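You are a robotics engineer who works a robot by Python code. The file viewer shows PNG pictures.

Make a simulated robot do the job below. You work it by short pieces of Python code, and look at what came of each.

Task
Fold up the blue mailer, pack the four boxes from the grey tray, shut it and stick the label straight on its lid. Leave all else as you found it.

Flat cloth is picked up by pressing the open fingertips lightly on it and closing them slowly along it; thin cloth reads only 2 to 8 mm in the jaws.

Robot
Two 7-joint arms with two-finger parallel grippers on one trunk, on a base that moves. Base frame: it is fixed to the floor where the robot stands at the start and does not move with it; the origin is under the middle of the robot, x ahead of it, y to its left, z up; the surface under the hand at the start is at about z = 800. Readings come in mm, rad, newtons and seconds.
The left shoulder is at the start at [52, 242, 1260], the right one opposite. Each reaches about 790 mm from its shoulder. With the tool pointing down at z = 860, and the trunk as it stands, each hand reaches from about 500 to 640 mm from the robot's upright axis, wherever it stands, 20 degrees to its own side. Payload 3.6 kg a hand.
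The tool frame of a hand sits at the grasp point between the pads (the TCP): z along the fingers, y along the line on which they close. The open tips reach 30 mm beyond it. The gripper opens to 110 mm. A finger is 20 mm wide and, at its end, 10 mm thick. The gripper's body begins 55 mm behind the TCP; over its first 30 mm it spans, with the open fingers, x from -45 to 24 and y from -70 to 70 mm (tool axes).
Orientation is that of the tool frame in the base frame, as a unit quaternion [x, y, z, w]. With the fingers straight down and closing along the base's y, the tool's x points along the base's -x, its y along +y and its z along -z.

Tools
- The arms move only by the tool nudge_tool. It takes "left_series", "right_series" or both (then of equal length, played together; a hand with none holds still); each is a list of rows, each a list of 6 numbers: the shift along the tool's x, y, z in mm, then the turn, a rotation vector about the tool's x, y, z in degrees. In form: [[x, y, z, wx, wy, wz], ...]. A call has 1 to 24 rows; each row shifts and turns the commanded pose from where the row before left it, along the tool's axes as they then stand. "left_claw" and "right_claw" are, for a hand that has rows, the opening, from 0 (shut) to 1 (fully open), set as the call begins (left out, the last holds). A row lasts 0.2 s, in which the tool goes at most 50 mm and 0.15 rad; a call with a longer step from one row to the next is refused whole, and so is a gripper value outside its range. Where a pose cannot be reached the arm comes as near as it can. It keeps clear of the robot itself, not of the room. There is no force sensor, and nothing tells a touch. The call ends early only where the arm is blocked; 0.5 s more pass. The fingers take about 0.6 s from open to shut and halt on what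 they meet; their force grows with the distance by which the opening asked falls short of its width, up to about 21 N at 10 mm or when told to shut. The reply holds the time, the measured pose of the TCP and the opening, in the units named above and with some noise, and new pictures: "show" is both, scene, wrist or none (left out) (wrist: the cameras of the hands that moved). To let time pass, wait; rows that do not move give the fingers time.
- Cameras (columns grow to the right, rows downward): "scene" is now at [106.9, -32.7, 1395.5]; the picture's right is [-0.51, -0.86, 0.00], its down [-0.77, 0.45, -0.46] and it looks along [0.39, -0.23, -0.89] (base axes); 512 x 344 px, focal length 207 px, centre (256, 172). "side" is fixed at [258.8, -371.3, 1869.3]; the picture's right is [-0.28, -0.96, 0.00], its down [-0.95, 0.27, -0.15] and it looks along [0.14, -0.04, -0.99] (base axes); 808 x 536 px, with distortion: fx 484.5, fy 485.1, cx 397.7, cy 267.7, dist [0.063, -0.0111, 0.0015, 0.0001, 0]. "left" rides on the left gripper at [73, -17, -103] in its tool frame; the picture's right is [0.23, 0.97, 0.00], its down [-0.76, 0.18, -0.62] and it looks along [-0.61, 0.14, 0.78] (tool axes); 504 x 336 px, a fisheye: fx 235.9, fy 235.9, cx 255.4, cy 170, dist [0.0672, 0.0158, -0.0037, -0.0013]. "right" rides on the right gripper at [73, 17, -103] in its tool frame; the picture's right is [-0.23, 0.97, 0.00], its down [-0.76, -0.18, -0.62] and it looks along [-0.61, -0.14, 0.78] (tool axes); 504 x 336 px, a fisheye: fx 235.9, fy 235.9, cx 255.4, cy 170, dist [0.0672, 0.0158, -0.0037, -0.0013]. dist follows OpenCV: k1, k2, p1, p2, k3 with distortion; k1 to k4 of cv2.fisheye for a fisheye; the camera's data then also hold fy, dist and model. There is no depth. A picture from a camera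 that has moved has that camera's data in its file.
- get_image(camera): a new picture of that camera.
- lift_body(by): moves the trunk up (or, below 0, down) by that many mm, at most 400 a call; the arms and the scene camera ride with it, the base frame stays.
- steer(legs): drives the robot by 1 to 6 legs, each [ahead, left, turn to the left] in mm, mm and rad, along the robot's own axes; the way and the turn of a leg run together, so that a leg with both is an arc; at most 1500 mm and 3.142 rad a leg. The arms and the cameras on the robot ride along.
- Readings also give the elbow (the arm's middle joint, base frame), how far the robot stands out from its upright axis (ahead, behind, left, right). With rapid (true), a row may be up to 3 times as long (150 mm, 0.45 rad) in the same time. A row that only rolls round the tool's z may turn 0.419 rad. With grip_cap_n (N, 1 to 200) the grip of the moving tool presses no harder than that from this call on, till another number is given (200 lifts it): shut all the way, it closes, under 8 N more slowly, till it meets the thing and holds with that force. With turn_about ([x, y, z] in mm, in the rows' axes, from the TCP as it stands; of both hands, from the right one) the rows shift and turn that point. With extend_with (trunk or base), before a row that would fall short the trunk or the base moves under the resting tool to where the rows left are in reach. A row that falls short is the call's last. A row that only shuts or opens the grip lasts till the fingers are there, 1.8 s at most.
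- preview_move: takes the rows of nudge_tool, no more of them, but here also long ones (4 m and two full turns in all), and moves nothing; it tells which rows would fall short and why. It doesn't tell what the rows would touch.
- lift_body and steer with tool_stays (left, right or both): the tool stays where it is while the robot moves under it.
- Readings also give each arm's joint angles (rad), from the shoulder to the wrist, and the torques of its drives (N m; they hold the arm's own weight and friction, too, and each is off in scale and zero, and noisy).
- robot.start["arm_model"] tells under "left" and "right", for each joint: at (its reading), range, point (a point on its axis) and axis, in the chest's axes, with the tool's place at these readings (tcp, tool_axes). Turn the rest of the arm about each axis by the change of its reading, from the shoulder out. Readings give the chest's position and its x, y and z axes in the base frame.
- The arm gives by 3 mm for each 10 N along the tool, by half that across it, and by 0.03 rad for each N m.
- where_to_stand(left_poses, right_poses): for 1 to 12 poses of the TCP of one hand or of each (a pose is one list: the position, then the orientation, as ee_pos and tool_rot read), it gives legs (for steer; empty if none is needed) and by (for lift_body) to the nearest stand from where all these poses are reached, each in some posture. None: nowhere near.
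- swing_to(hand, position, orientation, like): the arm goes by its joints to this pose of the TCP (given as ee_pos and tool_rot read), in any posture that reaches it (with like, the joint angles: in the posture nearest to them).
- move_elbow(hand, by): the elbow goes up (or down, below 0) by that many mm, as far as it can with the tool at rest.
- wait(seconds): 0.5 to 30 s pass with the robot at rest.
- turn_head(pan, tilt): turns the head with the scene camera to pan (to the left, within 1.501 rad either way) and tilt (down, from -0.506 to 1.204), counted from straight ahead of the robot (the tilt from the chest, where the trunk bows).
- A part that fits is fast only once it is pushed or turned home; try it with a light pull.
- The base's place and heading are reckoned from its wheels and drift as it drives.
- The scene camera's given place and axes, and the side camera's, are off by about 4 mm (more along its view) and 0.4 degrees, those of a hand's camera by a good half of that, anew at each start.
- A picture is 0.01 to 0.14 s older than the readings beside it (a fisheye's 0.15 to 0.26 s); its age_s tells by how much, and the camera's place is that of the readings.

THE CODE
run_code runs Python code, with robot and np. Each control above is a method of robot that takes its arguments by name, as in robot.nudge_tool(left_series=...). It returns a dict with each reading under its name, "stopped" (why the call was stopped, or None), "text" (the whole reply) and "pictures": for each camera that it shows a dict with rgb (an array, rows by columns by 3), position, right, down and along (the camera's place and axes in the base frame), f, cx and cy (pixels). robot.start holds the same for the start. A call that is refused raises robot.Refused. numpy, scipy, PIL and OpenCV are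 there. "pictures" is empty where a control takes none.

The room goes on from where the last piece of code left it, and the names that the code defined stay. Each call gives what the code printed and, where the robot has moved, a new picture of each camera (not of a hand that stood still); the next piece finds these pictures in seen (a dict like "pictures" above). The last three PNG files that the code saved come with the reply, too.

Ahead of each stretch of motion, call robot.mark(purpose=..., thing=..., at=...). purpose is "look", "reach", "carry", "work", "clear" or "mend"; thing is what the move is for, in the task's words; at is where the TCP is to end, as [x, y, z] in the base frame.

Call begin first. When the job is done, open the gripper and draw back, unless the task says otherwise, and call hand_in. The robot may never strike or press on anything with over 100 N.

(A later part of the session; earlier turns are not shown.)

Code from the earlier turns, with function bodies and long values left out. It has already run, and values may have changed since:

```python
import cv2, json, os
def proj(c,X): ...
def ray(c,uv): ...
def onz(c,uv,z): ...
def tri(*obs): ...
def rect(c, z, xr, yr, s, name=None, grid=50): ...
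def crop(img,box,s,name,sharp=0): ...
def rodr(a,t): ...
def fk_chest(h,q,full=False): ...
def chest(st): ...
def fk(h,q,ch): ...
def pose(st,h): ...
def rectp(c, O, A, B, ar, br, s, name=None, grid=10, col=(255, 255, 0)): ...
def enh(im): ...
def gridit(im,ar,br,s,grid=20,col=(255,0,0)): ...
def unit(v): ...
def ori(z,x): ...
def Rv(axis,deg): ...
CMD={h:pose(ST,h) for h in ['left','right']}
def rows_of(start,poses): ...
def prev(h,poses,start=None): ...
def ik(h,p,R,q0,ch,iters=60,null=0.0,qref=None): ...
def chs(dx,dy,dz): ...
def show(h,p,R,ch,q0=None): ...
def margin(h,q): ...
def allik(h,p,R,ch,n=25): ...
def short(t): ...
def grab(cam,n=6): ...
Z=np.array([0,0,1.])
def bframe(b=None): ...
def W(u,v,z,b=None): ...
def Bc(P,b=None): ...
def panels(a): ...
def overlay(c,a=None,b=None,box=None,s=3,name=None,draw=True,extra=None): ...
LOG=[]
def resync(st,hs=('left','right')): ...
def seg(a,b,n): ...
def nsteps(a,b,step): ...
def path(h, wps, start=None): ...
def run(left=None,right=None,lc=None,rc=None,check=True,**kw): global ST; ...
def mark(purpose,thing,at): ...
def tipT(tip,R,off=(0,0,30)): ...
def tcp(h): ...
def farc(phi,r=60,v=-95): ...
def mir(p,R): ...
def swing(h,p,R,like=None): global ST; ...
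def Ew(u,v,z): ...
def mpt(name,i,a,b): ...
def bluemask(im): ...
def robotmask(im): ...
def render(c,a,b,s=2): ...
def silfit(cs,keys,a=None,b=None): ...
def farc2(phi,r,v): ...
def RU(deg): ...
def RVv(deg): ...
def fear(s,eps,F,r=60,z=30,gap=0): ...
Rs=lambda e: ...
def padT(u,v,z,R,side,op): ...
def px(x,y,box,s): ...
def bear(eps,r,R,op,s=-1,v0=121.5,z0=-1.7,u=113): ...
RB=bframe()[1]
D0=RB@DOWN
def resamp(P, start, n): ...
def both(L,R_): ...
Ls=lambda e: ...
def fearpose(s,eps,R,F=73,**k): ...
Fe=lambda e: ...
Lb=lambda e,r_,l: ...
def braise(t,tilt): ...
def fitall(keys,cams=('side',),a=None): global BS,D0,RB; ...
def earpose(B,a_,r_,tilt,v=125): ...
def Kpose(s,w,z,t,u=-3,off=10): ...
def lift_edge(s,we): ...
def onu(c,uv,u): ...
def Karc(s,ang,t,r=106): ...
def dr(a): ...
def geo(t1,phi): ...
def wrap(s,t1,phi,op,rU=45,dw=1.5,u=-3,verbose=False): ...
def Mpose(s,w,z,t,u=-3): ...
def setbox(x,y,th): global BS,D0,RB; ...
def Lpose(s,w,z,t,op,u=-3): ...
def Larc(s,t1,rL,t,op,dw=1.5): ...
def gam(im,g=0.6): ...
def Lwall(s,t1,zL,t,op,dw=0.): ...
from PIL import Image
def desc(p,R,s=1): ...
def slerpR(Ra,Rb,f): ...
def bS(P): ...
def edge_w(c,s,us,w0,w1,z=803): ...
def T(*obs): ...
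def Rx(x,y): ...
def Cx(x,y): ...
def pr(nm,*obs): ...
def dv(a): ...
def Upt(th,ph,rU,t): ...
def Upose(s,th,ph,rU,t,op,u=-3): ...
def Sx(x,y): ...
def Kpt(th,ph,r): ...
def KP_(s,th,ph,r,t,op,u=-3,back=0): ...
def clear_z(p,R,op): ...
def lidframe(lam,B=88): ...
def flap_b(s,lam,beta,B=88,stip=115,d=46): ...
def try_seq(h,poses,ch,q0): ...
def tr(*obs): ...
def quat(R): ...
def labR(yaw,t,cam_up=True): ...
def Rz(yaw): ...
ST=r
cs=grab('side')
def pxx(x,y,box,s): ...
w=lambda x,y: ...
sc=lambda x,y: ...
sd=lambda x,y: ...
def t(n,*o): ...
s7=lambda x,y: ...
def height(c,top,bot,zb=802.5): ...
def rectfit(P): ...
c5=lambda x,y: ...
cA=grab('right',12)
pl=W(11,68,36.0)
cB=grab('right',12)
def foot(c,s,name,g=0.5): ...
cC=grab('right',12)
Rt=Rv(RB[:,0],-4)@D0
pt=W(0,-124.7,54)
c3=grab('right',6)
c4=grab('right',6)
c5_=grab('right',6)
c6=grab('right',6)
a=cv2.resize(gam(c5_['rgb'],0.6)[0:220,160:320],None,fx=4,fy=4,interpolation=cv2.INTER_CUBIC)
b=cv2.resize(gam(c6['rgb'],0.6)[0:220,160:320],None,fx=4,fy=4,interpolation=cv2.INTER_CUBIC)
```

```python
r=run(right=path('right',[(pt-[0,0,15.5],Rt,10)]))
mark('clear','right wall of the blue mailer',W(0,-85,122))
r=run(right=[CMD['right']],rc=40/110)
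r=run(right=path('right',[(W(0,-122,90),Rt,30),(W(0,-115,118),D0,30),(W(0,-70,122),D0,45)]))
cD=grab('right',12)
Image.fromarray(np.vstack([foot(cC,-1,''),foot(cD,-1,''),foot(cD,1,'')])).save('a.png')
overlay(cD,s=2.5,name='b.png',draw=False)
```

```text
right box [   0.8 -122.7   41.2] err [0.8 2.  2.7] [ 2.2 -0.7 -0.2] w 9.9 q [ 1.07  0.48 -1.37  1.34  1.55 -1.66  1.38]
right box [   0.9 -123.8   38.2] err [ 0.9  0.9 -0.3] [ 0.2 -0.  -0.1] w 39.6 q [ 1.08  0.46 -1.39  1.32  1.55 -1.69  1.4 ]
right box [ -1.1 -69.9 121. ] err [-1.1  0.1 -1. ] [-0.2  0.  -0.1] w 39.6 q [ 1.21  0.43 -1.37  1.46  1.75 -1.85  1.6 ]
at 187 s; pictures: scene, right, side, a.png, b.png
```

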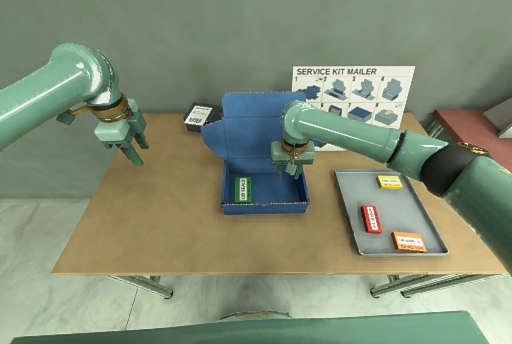

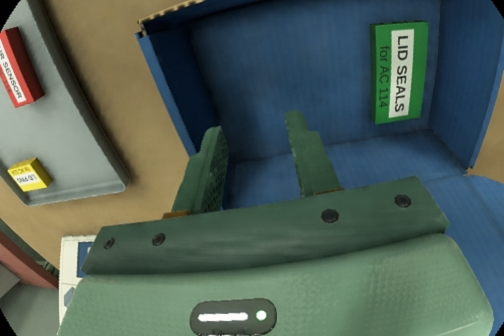

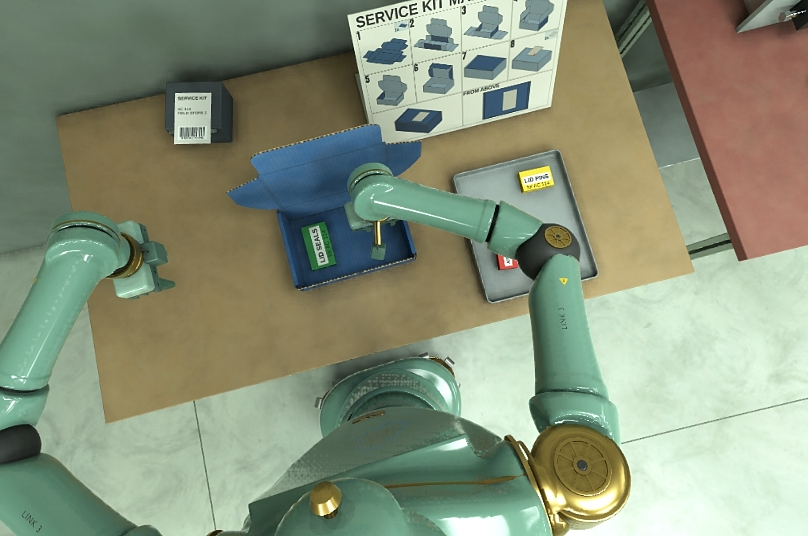

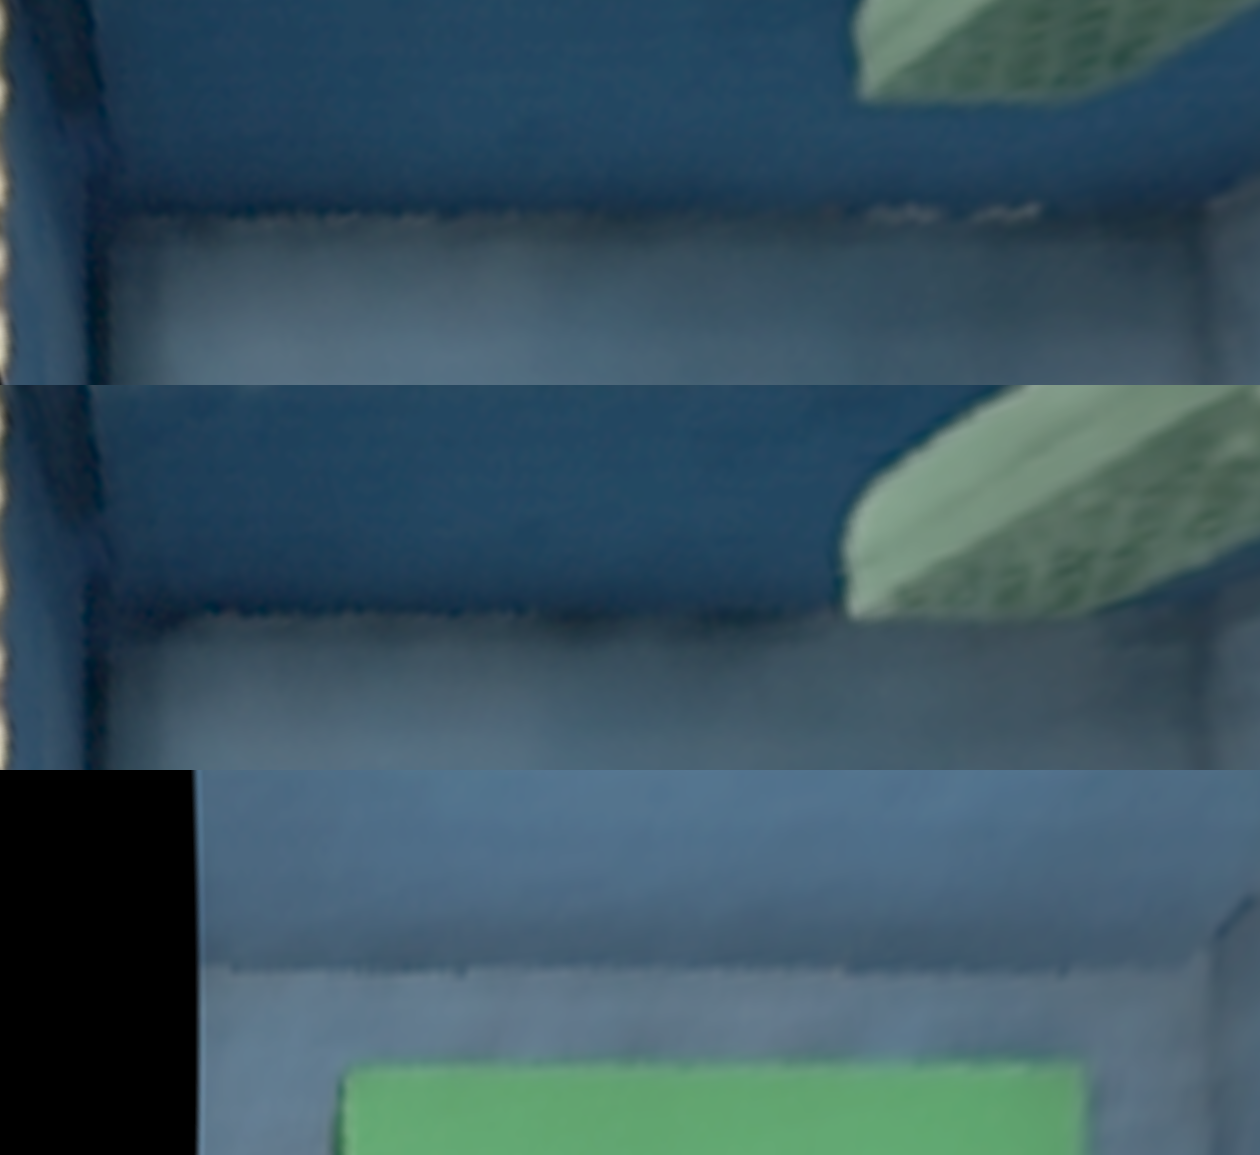

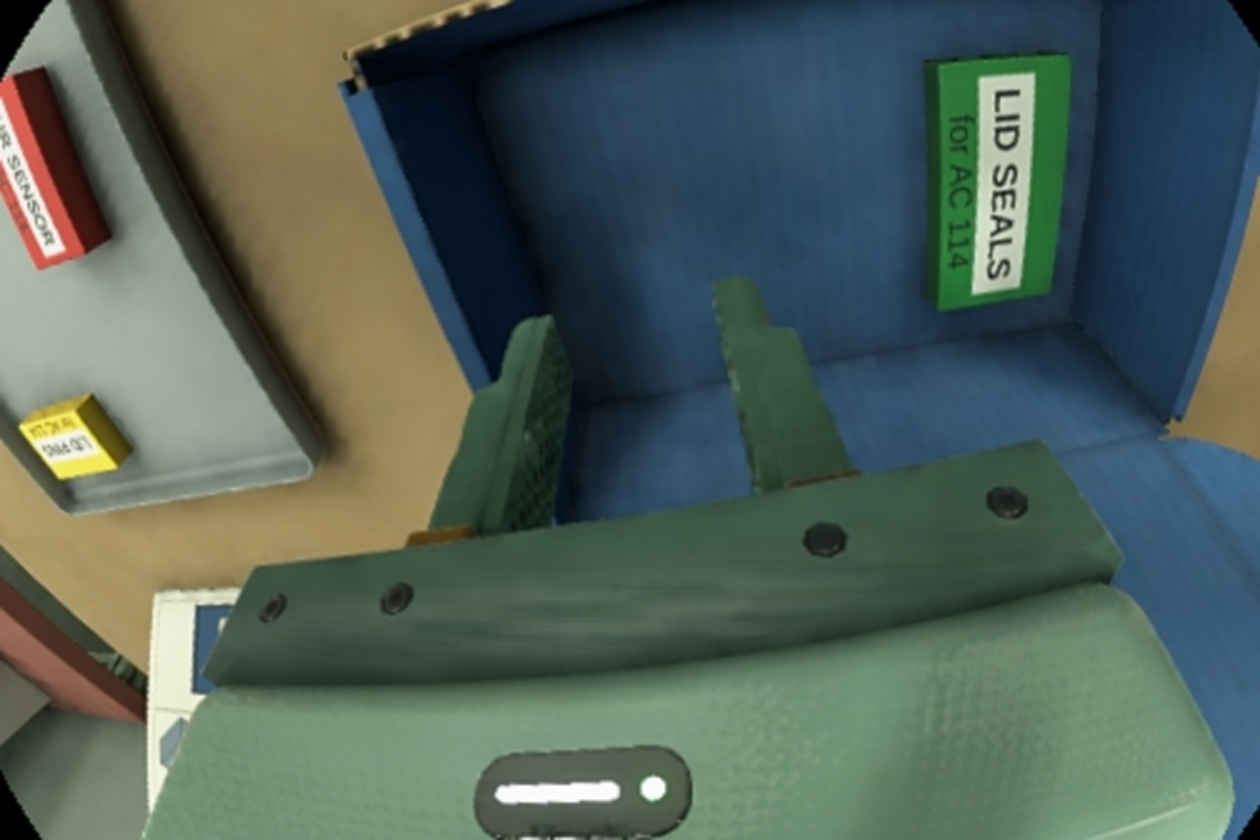

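```python
setbox(501.8,-329.0,-0.7)
for uv in [(560,150),(597,277),(455,174),(489,302)]: print(onz(cs,uv,815).round())
Ry=Rz(-4); py=np.array([522.5,-772.5,836.0])
mark('reach','yellow box from the grey tray',py)
P=path('right',[(np.array([505,-560,930]),slerpR(D0,Ry,0.4),48),(np.array([518,-735,915]),Ry,48),(py+[0,0,50],Ry,35)])
r=run(right=P,rc=86/110)
c7=grab('right',4); crop(c7['rgb'],(110,0,400,260),4,'a.png',0.3)
```

```text
[ 570. -844.  815.]
[ 273. -826.  815.]
[ 583. -600.  815.]
[ 286. -586.  815.]
right box [  26.7 -444.    83.4] err [ 0.6 -0.8 -1.6] [0.1 0.1 0.2] w 86.1 q [ 1.08  0.87 -1.12  0.93  1.77 -1.61  0.55]
at 190 s; pictures: scene, right, side, a.png
```

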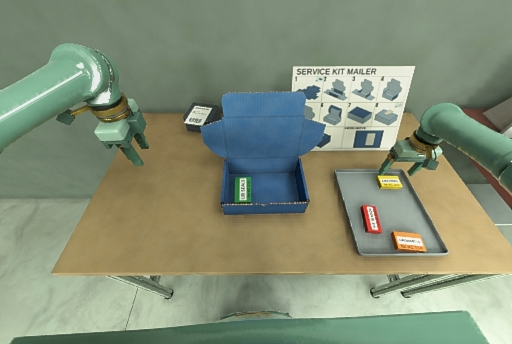

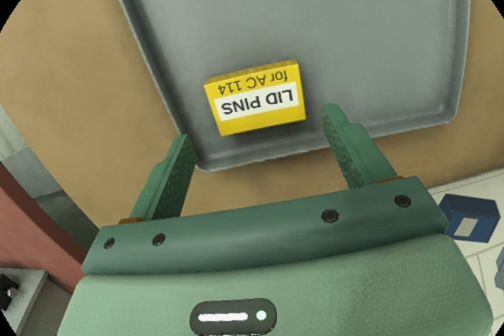

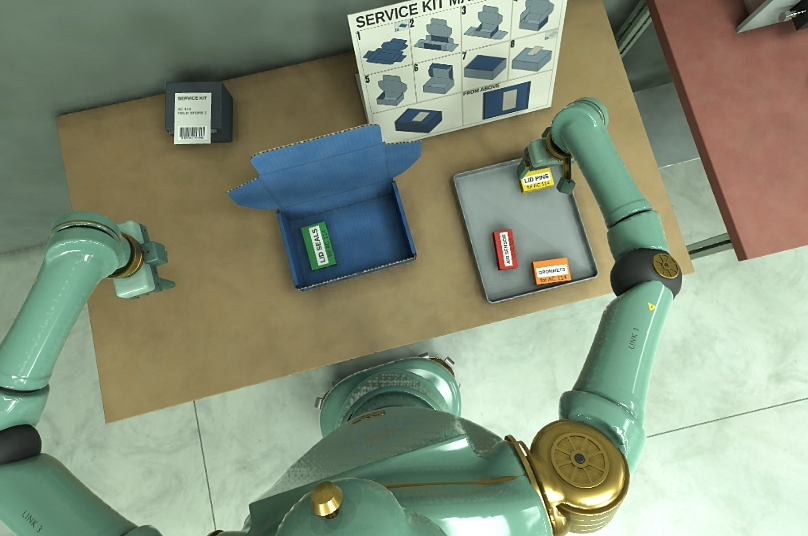

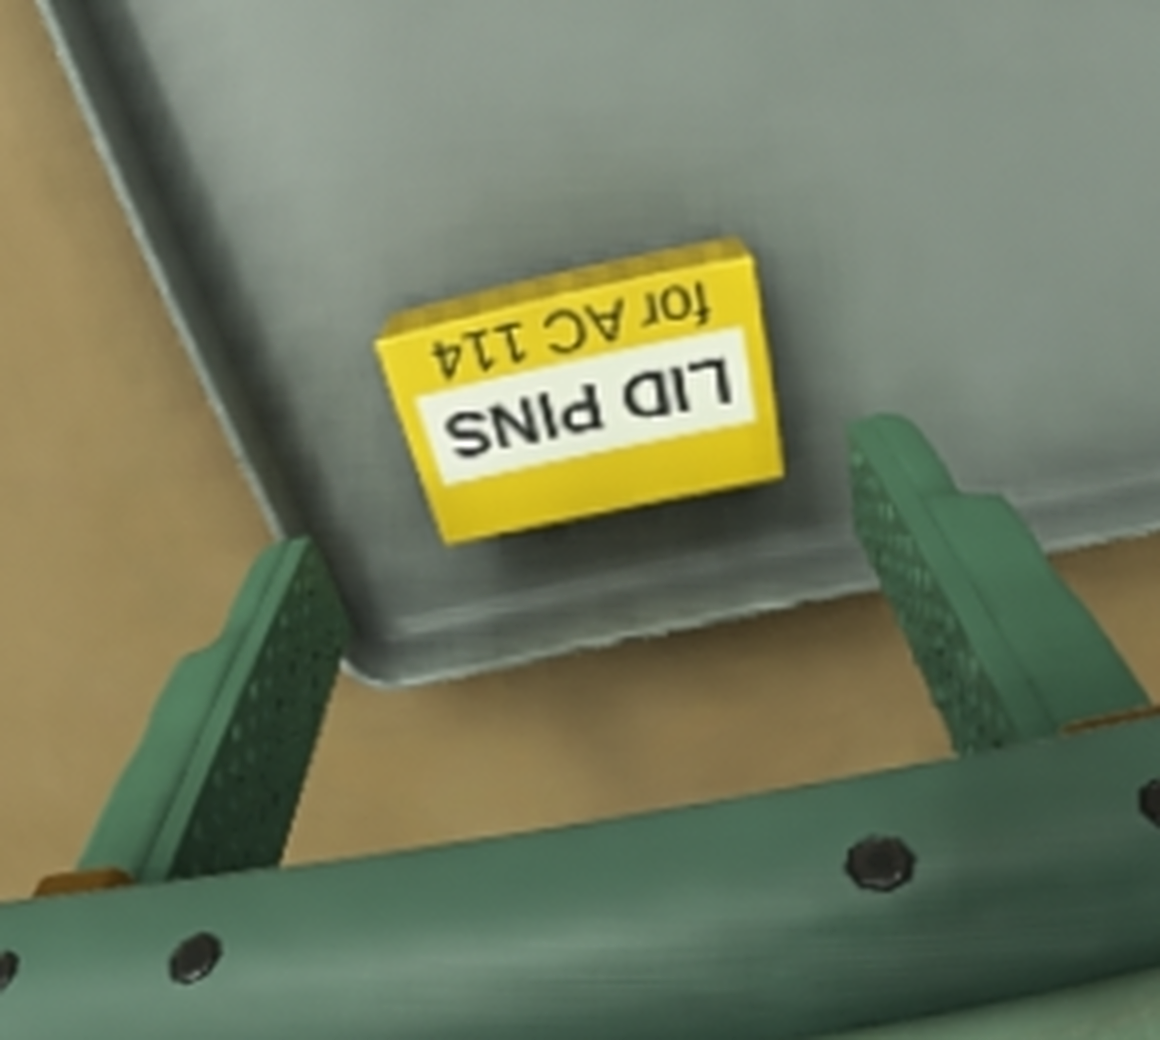

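```python
c4_=lambda x,y:pxx(x,y,(110,0),4)
g=rectfit([onz(c7,c4_(*p),820) for p in [(784,476),(447,546),(375,341),(753,254)]]); print(g)
Ry=Rz((g[3]+g[4])/2); py=np.array([g[0][0],g[0][1],837.0])
assert abs(py[1]+772.5)<5 and abs(py[0]-522.5)<6
r=run(right=path('right',[(py+[0,0,15],Ry,25),(py,Ry,15)]))
r=run(right=[CMD['right']],rc=62/110)
assert 64<r['right_gripper_width']<75
pl=W(32,-15,37.5)
mark('carry','yellow box into the blue mailer',pl)
P=path('right',[(py+[0,5,45],Ry,30),(py+[-10,70,100],Ry,42),(W(5,-130,138),D0,48),(W(25,-35,130),D0,45),(W(32,-15,95),D0,35)])
r=run(right=P)
cE=grab('right',10)
r=run(right=path('right',[(W(32,-15,52),D0,25),(pl,D0,8)]))
cF=grab('right',10)
Image.fromarray(np.vstack([foot(cA,-1,''),foot(cE,-1,''),foot(cF,-1,'')])).save('a.png')
```

```text
(array([ 515.9, -770.2,  820. ]), np.float64(45.1), np.float64(69.9), np.float64(-3.9), np.float64(-3.6))
Traceback (most recent call last):
  File "code135", line 5, in <module>
    assert abs(py[1]+772.5)<5 and abs(py[0]-522.5)<6
           ^^^^^^^^^^^^^^^^^^^^^^^^^^^^^^^^^^^^^^^^^
AssertionError
at 190 s; pictures: none, as the robot has not moved
```

```python
print(c7['position'],c7['along'],pose(ST,'right')[0])
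print(tri((c7,c4_(753,254)),w(635,393)),tri((c7,c4_(784,476)),w(627,466)))
print(tri((c7,c4_(753,254)),sd(501,372)),tri((c7,c4_(784,476)),sd(472,255)))
print(onz(c7,c4_(741,238),802.5),onz(c7,c4_(753,254),820))
for p in [(850,420),(305,537)]:
    pm,Rm=pose(ST,'right'); d=ray(c7,c4_(*p)); t_=(30-(Rm.T@(c7['position']-pm))[2])/(Rm.T@d)[2]; print((Rm.T@(c7['position']+t_*d-pm)).round(1))
```

```text
[ 451.  -752.   988.5] [ 0.5943 -0.1773 -0.7845] [ 523.1 -773.3  884.4]
(array([ 491.96124467, -735.92049331,  833.23536862]), [0.7651350673312172, 0.7651350673312709]) (array([ 533.64008531, -738.8837028 ,  832.354274  ]), [0.9377475278300661, 0.9377475278300835])
(array([ 498.50296949, -733.42229946,  816.28711675]), [1.791990210692456, 1.7919902106924035]) (array([ 545.5019047 , -737.12837931,  814.07497316]), [1.8174539556603324, 1.8174539556603402])
[ 496.61218902 -733.4111496   802.5       ] [ 495.67022917 -733.73622554  820.        ]
[10.6 44.5 30. ]
[ 10.2 -45.1  30. ]
at 190 s; pictures: none, as the robot has not moved
```

```python
py=np.array([518.0,-770.0,838.0])
r=run(right=path('right',[(py+[0,0,15],Ry,25),(py,Ry,15)]))
r=run(right=[CMD['right']],rc=62/110)
assert 64<r['right_gripper_width']<75
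pl=W(32,-15,38.5)
mark('carry','yellow box into the blue mailer',pl)
P=path('right',[(py+[0,5,45],Ry,30),(py+[-10,70,100],Ry,42),(W(5,-130,138),D0,48),(W(25,-35,130),D0,45),(W(32,-15,95),D0,35)])
r=run(right=P)
cE=grab('right',10)
r=run(right=path('right',[(W(32,-15,52),D0,25),(pl,D0,8)]))
cF=grab('right',10)
Image.fromarray(np.vstack([foot(cA,-1,''),foot(cE,-1,''),foot(cF,-1,'')])).save('a.png')
```

```text
right box [  21.3 -440.4   37.8] err [-0.3  0.4  0.8] [ 0.1  0.1 -0. ] w 86.1 q [ 1.02  0.8  -1.12  0.81  1.71 -1.49  0.46]
right box [  21.3 -441.5   37.6] err [-0.3 -0.7  0.6] [ 0.1  0.1 -0. ] w 68.4 q [ 1.02  0.8  -1.12  0.8   1.71 -1.48  0.45]
right box [ 31.3 -14.1  93.6] err [-0.7  0.9 -1.4] [-0.2 -0.1 -0.2] w 68.4 q [ 1.2   0.17 -1.35  1.1   1.66 -1.78  1.47]
right box [ 32.6 -14.4  37.6] err [ 0.6  0.6 -0.9] [-0.2  0.  -0.2] w 68.4 q [ 1.12  0.1  -1.36  0.91  1.53 -1.63  1.32]
at 196 s; pictures: scene, right, side, a.png
```

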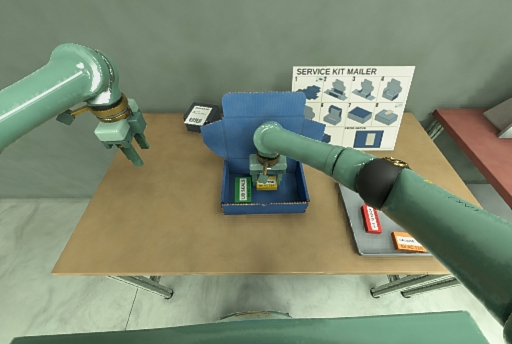

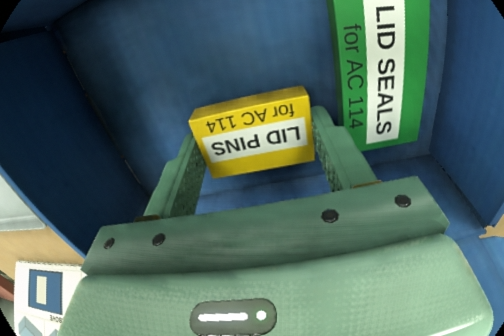

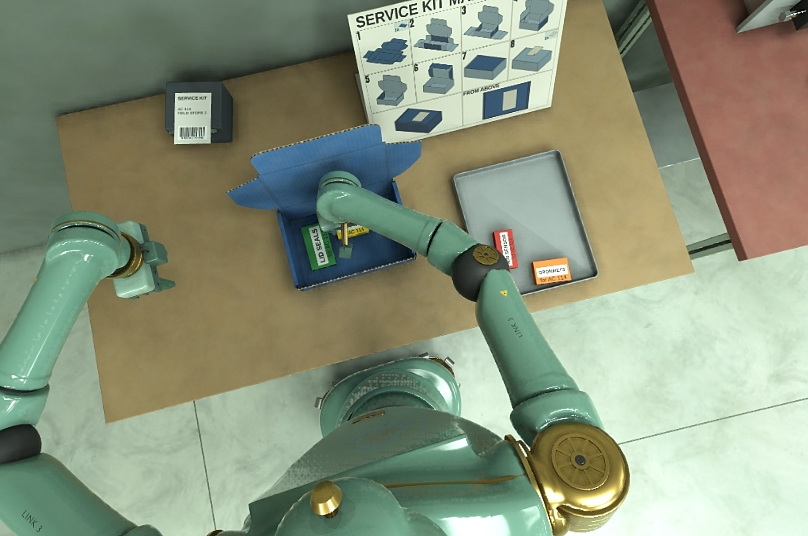

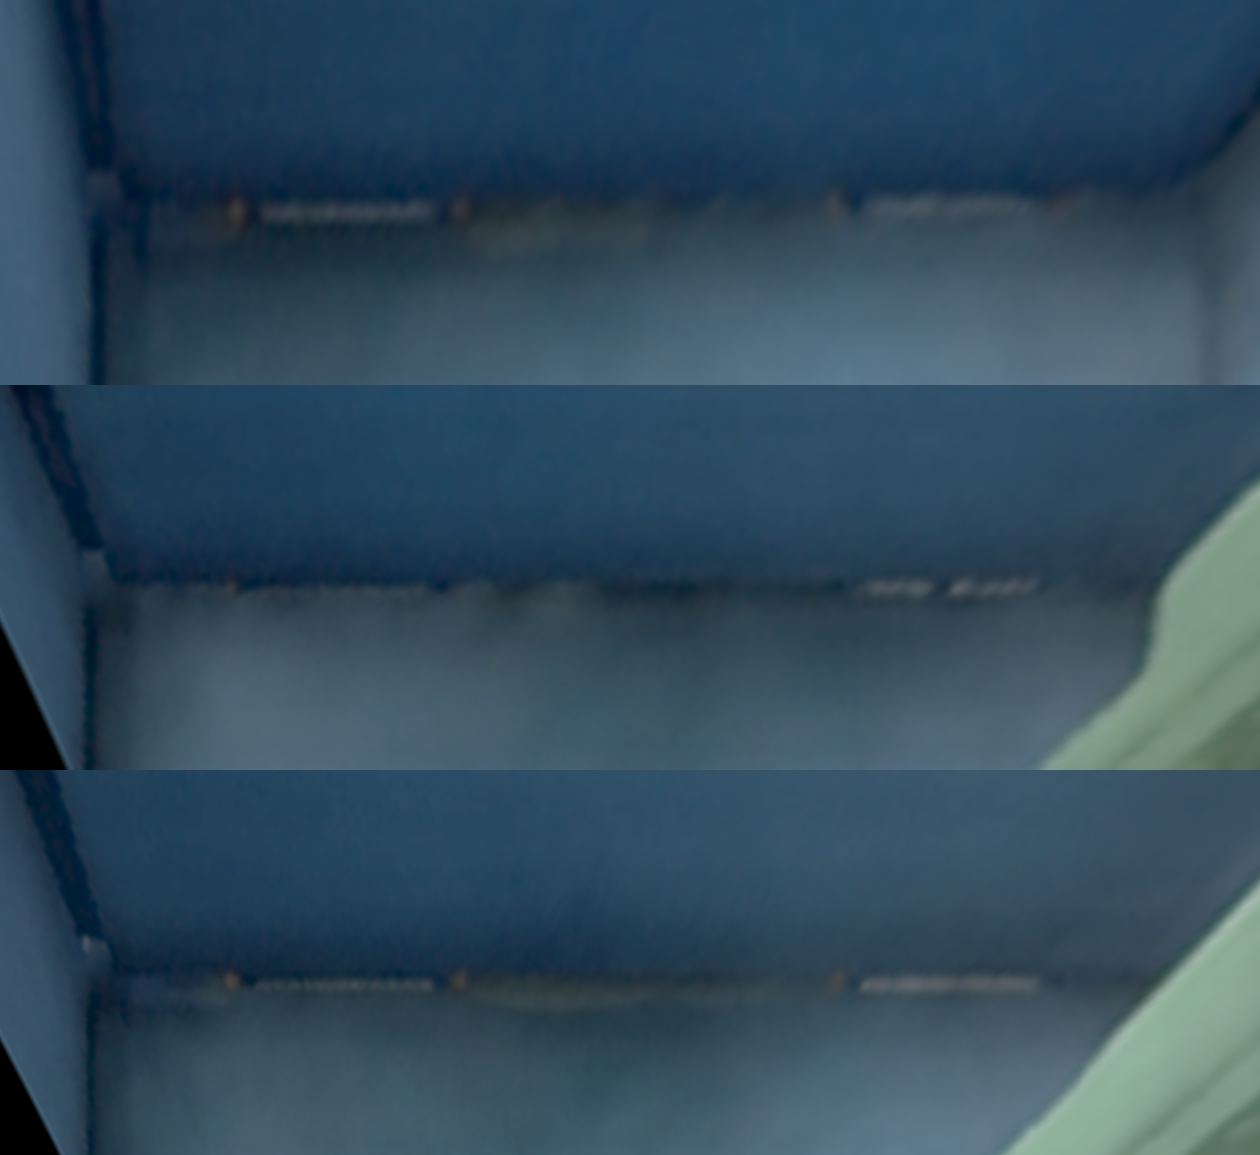

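```python
o,R=bframe()
def top(c,s): return rectp(dict(c,rgb=gam(c['rgb'],0.6)),W(0,0,77),R[:,0],s*R[:,1],(-90,90),(112,138),7,None,0)
ims=[top(c,-1) for c in (cA,cC,cD,cE,cF)]+[top(cE,1),top(cF,1)]
Image.fromarray(np.vstack(ims)).save('a.png')
Image.fromarray(np.vstack([foot(cF,1,''),foot(cE,1,''),foot(cB,1,'')])).save('b.png')
for c in (cA,cC,cD,cE,cF): print(Bc(c['position']).round())
for i,(h,cm,p,Rm) in enumerate(LOG):
    e=p-cm[0]
    if e[2]>4.5 and p[2]>880: print(i,h,(p+Rm@[0,0,30]).round(1),e.round(1),Rm[:,2].round(2),Rm[:,1].round(2))
```

```text
[-60.  82. 201.]
[-73. -56. 225.]
[-74. -56. 223.]
[-42.   4. 197.]
[-40.   4. 140.]
32 left [ 363.1 -108.6  889.4] [0.8 8.3 8.4] [ 0.03 -0.52 -0.85] [-0.03  0.85 -0.53]
35 left [ 363.  -120.9  874.8] [ 0.6 -2.   7.9] [ 0.02 -0.58 -0.81] [-0.02  0.81 -0.58]
40 right [ 373.9 -359.3  879.5] [ 0.9 -0.4  6. ] [ 0.01  0.   -1.  ] [-1.   -0.03 -0.01]
54 right [ 373.2 -358.8  873.1] [0.5 0.3 8.1] [ 0.01 -0.   -1.  ] [-1.   -0.04 -0.01]
64 left [ 370.9 -338.9  874.4] [-2.  -0.8  7.4] [ 0.   -0.01 -1.  ] [1.   0.03 0.  ]
92 left [375.3  -9.  880.9] [-0.7  0.3  8.4] [ 0. -0. -1.] [1.   0.01 0.  ]
97 right [ 500.1 -416.   879.6] [ 0.9 -0.3  7.1] [ 0.   -0.01 -1.  ] [-0.02  1.   -0.01]
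99 right [ 504.4 -415.1  880. ] [ 0.2 -0.  12. ] [ 0.   -0.01 -1.  ] [-0.02  1.   -0.01]
at 196 s; pictures: a.png, b.png
```

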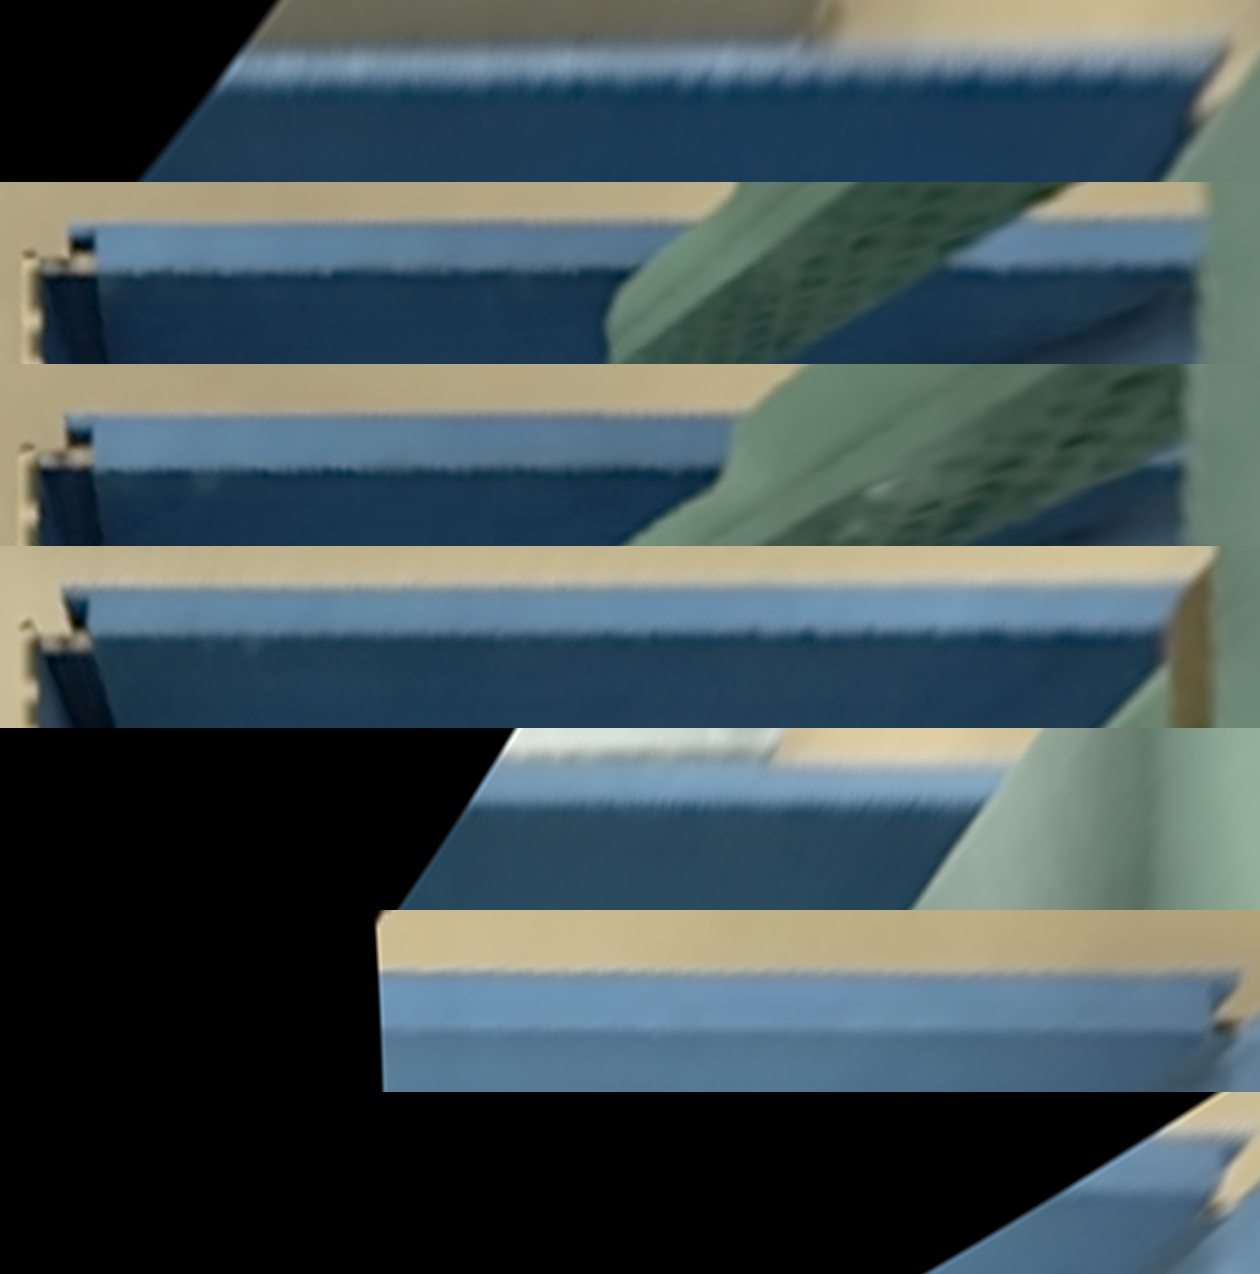

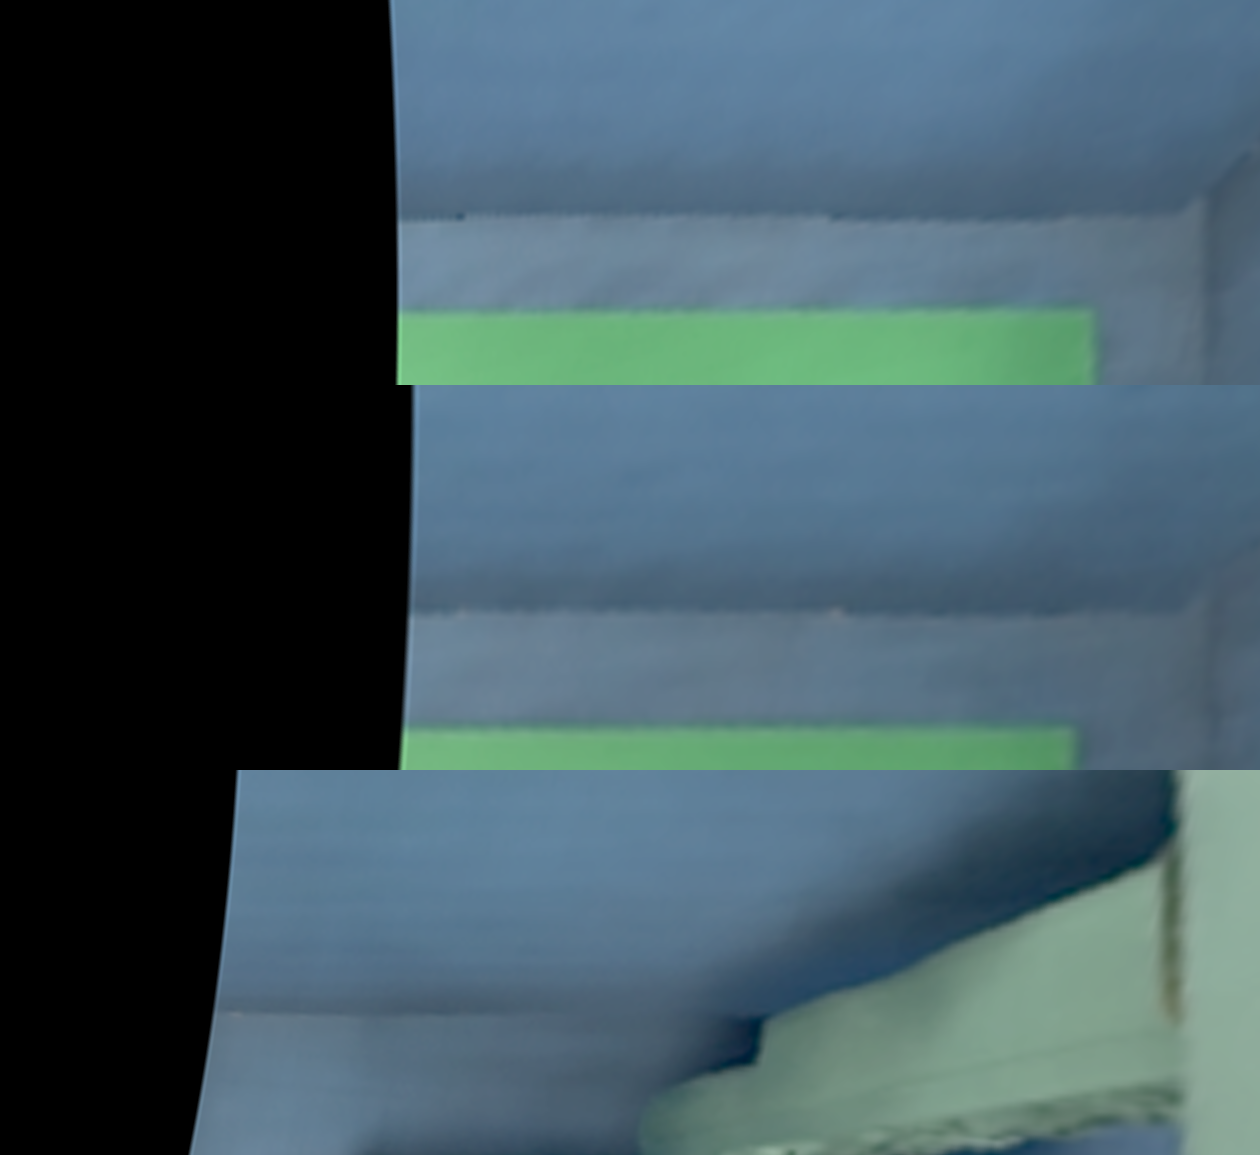

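```python
mark('clear','yellow box',W(25,-30,125))
r=run(right=[CMD['right']],rc=80/110)
Ro=Rz(-9.1); po=np.array([311.5,-738.0,836.5])
P=path('right',[(W(31,-16,85),D0,30),(W(20,-40,125),D0,40)])
r=run(right=P)
mark('reach','orange box from the grey tray',po)
P=path('right',[(np.array([440,-500,932]),slerpR(D0,Ro,0.4),48),(np.array([325,-715,912]),Ro,48),(po+[0,0,48],Ro,35)])
r=run(right=P,rc=90/110)
c7=grab('right',4); crop(c7['rgb'],(110,0,400,260),4,'a.png',0.3)
```

```text
right box [ 31.3 -14.3  38.3] err [-0.7  0.7 -0.2] [-0.3  0.  -0.2] w 79.3 q [ 1.12  0.1  -1.36  0.91  1.54 -1.63  1.32]
right box [ 21.1 -40.4 123.6] err [ 1.1 -0.5 -1.4] [-0.2 -0.2 -0.2] w 79.3 q [ 1.24  0.3  -1.36  1.29  1.75 -1.86  1.57]
right box [-186.4 -413.8   83.4] err [-1.1 -2.5 -0.1] [ 0.1 -0.   0. ] w 89.4 q [ 0.81  1.52 -1.33  1.97  1.6  -1.21  1.02]
at 201 s; pictures: scene, right, side, a.png
```

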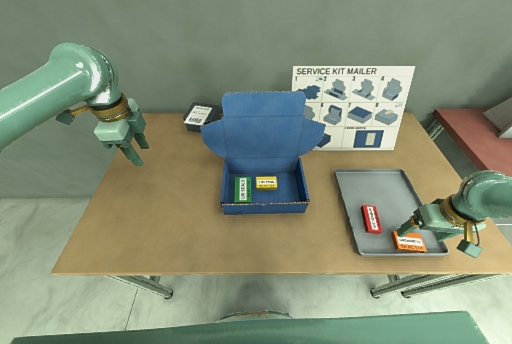

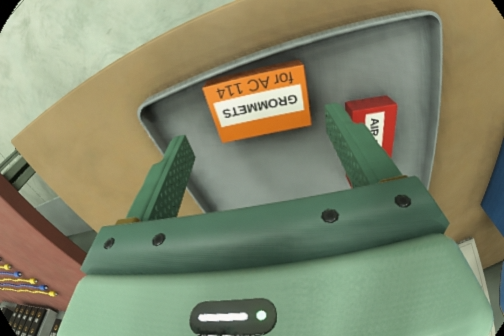

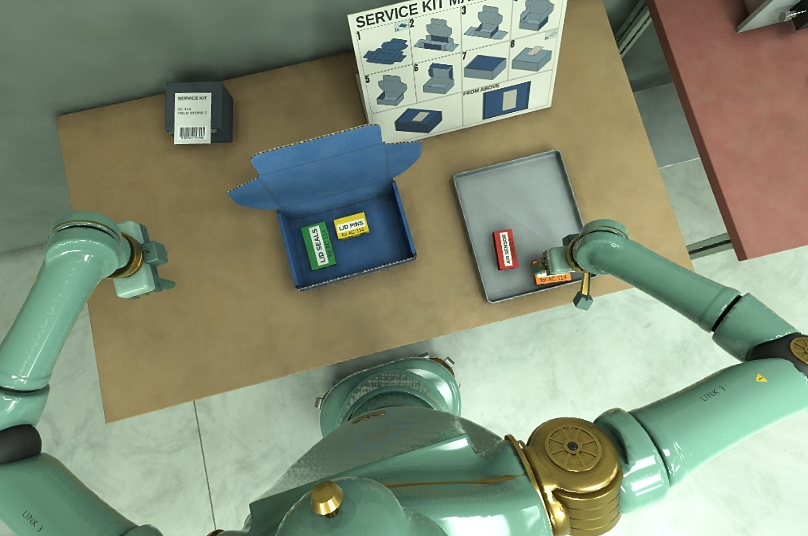

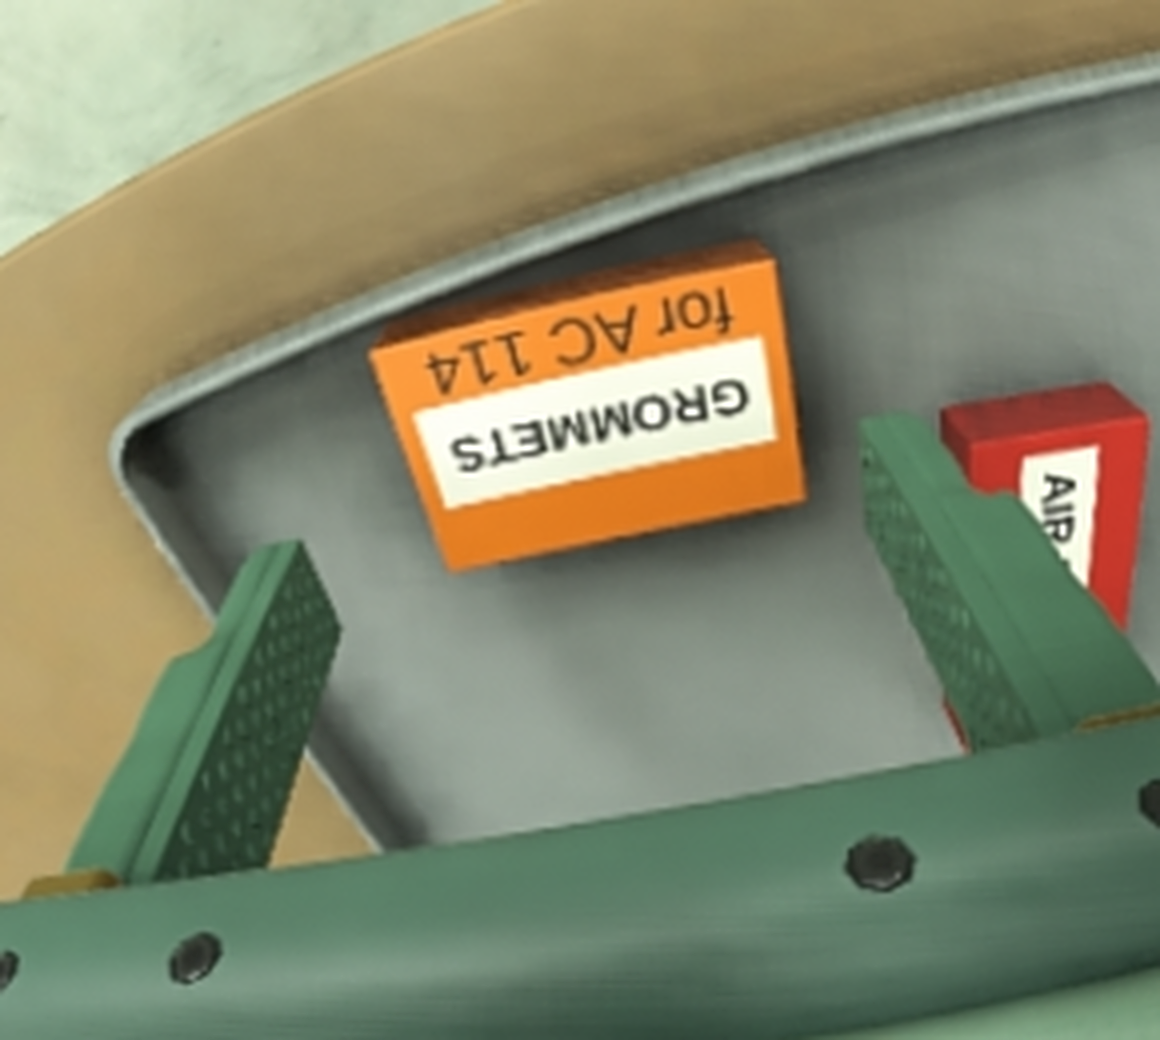

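```python
g=rectfit([onz(c7,c4_(*p),820) for p in [(806,499),(451,574),(369,353),(775,260)]]); print(g)
Ro=Rz((g[3]+g[4])/2); po=np.array([g[0][0]+1.5,g[0][1]+1.0,836.5])
assert abs(po[1]+738)<5 and abs(po[0]-311.5)<6
r=run(right=path('right',[(po+[0,0,15],Ro,25),(po,Ro,15)]))
r=run(right=[CMD['right']],rc=67/110)
assert 69<r['right_gripper_width']<80
pl=W(-22,-16,37.0)
mark('carry','orange box into the blue mailer',pl)
P=path('right',[(po+[3,3,45],Ro,30),(po+[45,75,100],Ro,42),(W(-55,-130,138),D0,48),(W(-27,-35,130),D0,45),(W(-22,-16,95),D0,35)])
r=run(right=P)
cG=grab('right',6); overlay(cG,s=2.5,name='a.png')
```

```text
(array([ 310.4, -734.8,  820. ]), np.float64(49.7), np.float64(75.2), np.float64(-8.9), np.float64(-8.6))
right box [-184.4 -407.    35.5] err [0.5 0.1 0. ] [0.  0.  0.1] w 89.4 q [ 0.74  1.42 -1.36  1.86  1.5  -1.12  1.  ]
right box [-184.1 -407.    35.2] err [ 0.8  0.1 -0.3] [0.  0.  0.1] w 73.7 q [ 0.74  1.42 -1.36  1.86  1.5  -1.12  1.  ]
right box [-21.7 -15.3  93.4] err [ 0.3  0.7 -1.6] [-0.  -0.2  0.1] w 73.7 q [ 1.16  0.29 -1.4   1.4   1.66 -1.82  1.68]
at 206 s; pictures: scene, right, side, a.png
```

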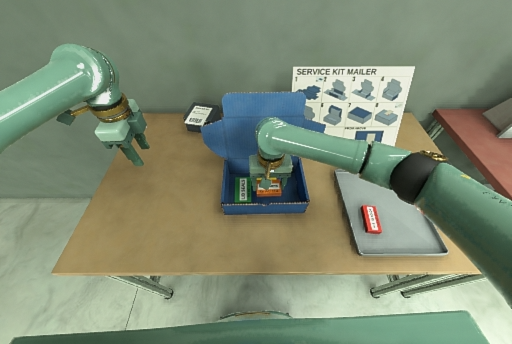

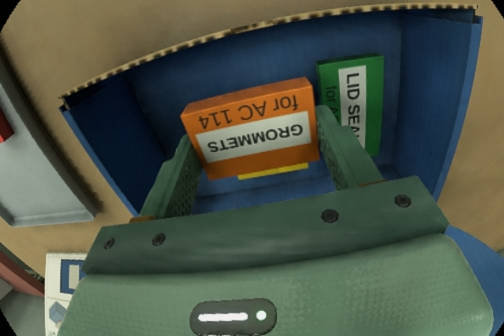

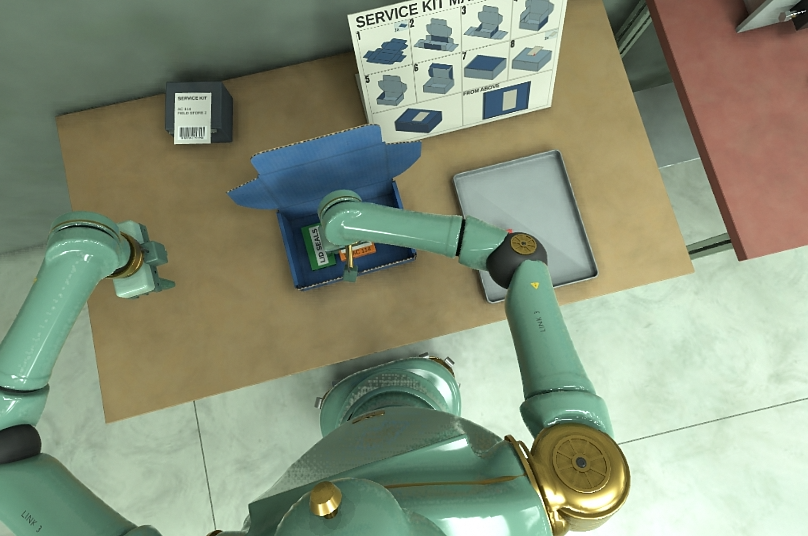

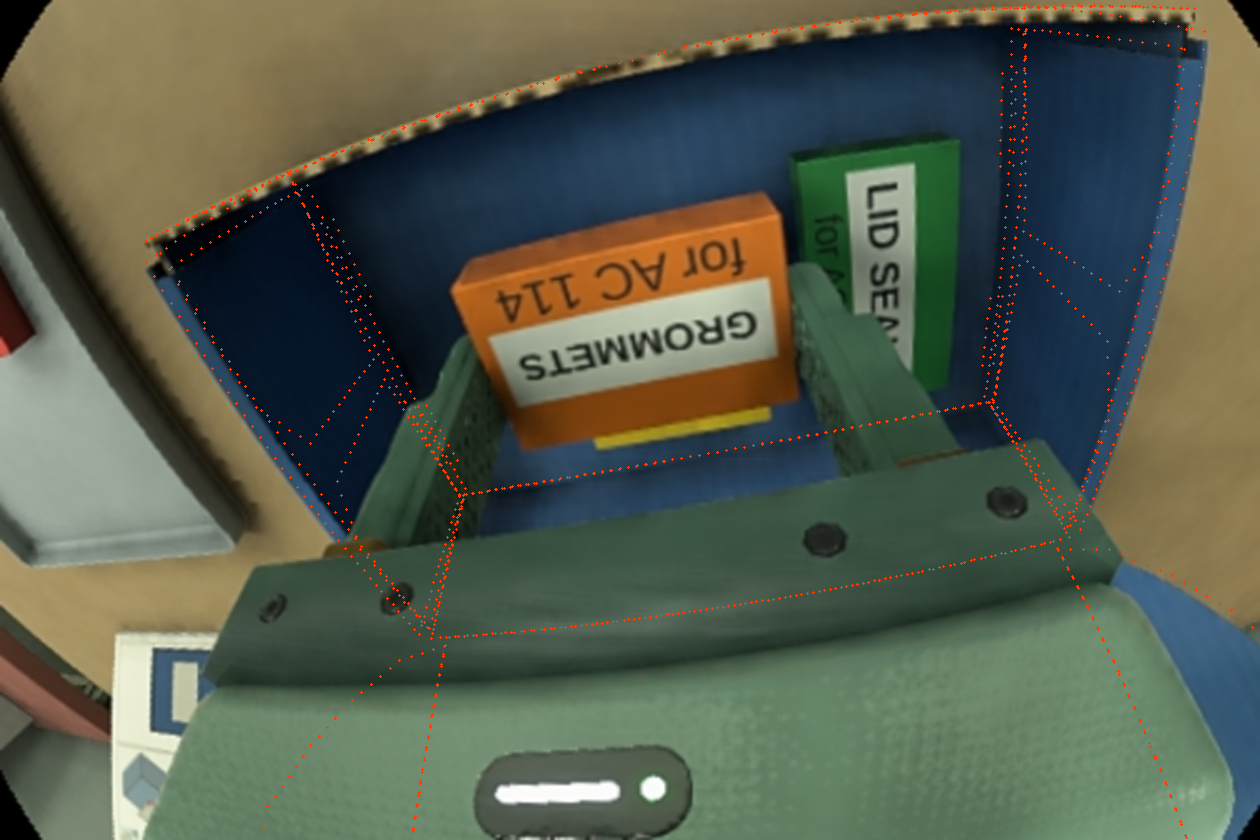

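```python
print([Bc(onz(cF,p,821)).round(1) for p in [(189,121),(308,94),(313,161),(213,178)]])
yn=min(Bc(onz(cF,p,821))[0] for p in [(189,121),(308,94)])
assert yn>6
r=run(right=path('right',[(W(-22,-16,52),D0,25),(pl,D0,8)]))
mark('clear','orange box',W(-18,-25,120))
r=run(right=[CMD['right']],rc=83/110)
RY=Rv(Z,90)@D0; RYL=Rv(Z,-90)@D0
Rl=Rv(RB[:,0],-42)@RYL
R1=path('right',[(W(-22,-17,80),D0,30),(W(-18,-30,122),D0,40)])
R2=path('right',[(W(0,-122,122),RY,40)],start=R1[-1])
L2=path('left',[(tipT(W(0,60,165),slerpR(RYL,Rl,0.8)),slerpR(RYL,Rl,0.8),45),(tipT(W(0,-62,92),Rl),Rl,45),(tipT(W(0,-102,26),Rl),Rl,30)])
print(len(R1),len(R2),len(L2))
print(prev('right',R1+R2)); print(prev('left',L2+[(tipT(W(0,-117,20),Rl),Rl)]))
```

```text
[array([  8.7, -46.8,  20. ]), array([ 8.2, 21.2, 20. ]), array([53.4, 19.6, 20. ]), array([ 52.5, -47.3,  20. ])]
right box [-20.9 -15.9  35.1] err [ 1.1  0.1 -1.9] [ 0.1 -0.   0.1] w 73.7 q [ 1.06  0.24 -1.41  1.25  1.53 -1.68  1.54]
right box [-20.7 -15.6  34.9] err [ 1.3  0.4 -2.1] [ 0.1 -0.   0. ] w 82.5 q [ 1.06  0.24 -1.41  1.25  1.52 -1.68  1.54]
4 11 13
every row is in reach
left hand would fall short: row 8, 9, 10, 11, 12, 13, 14 (row 8: the arm would meet the other arm; short by 12.0 mm and 0.017 rad; the last pose is in reach with the trunk moved by -200.0 mm; with extend_with the robot looks for a place from which the rows are in reach)
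at 208 s; pictures: scene, right, side
```

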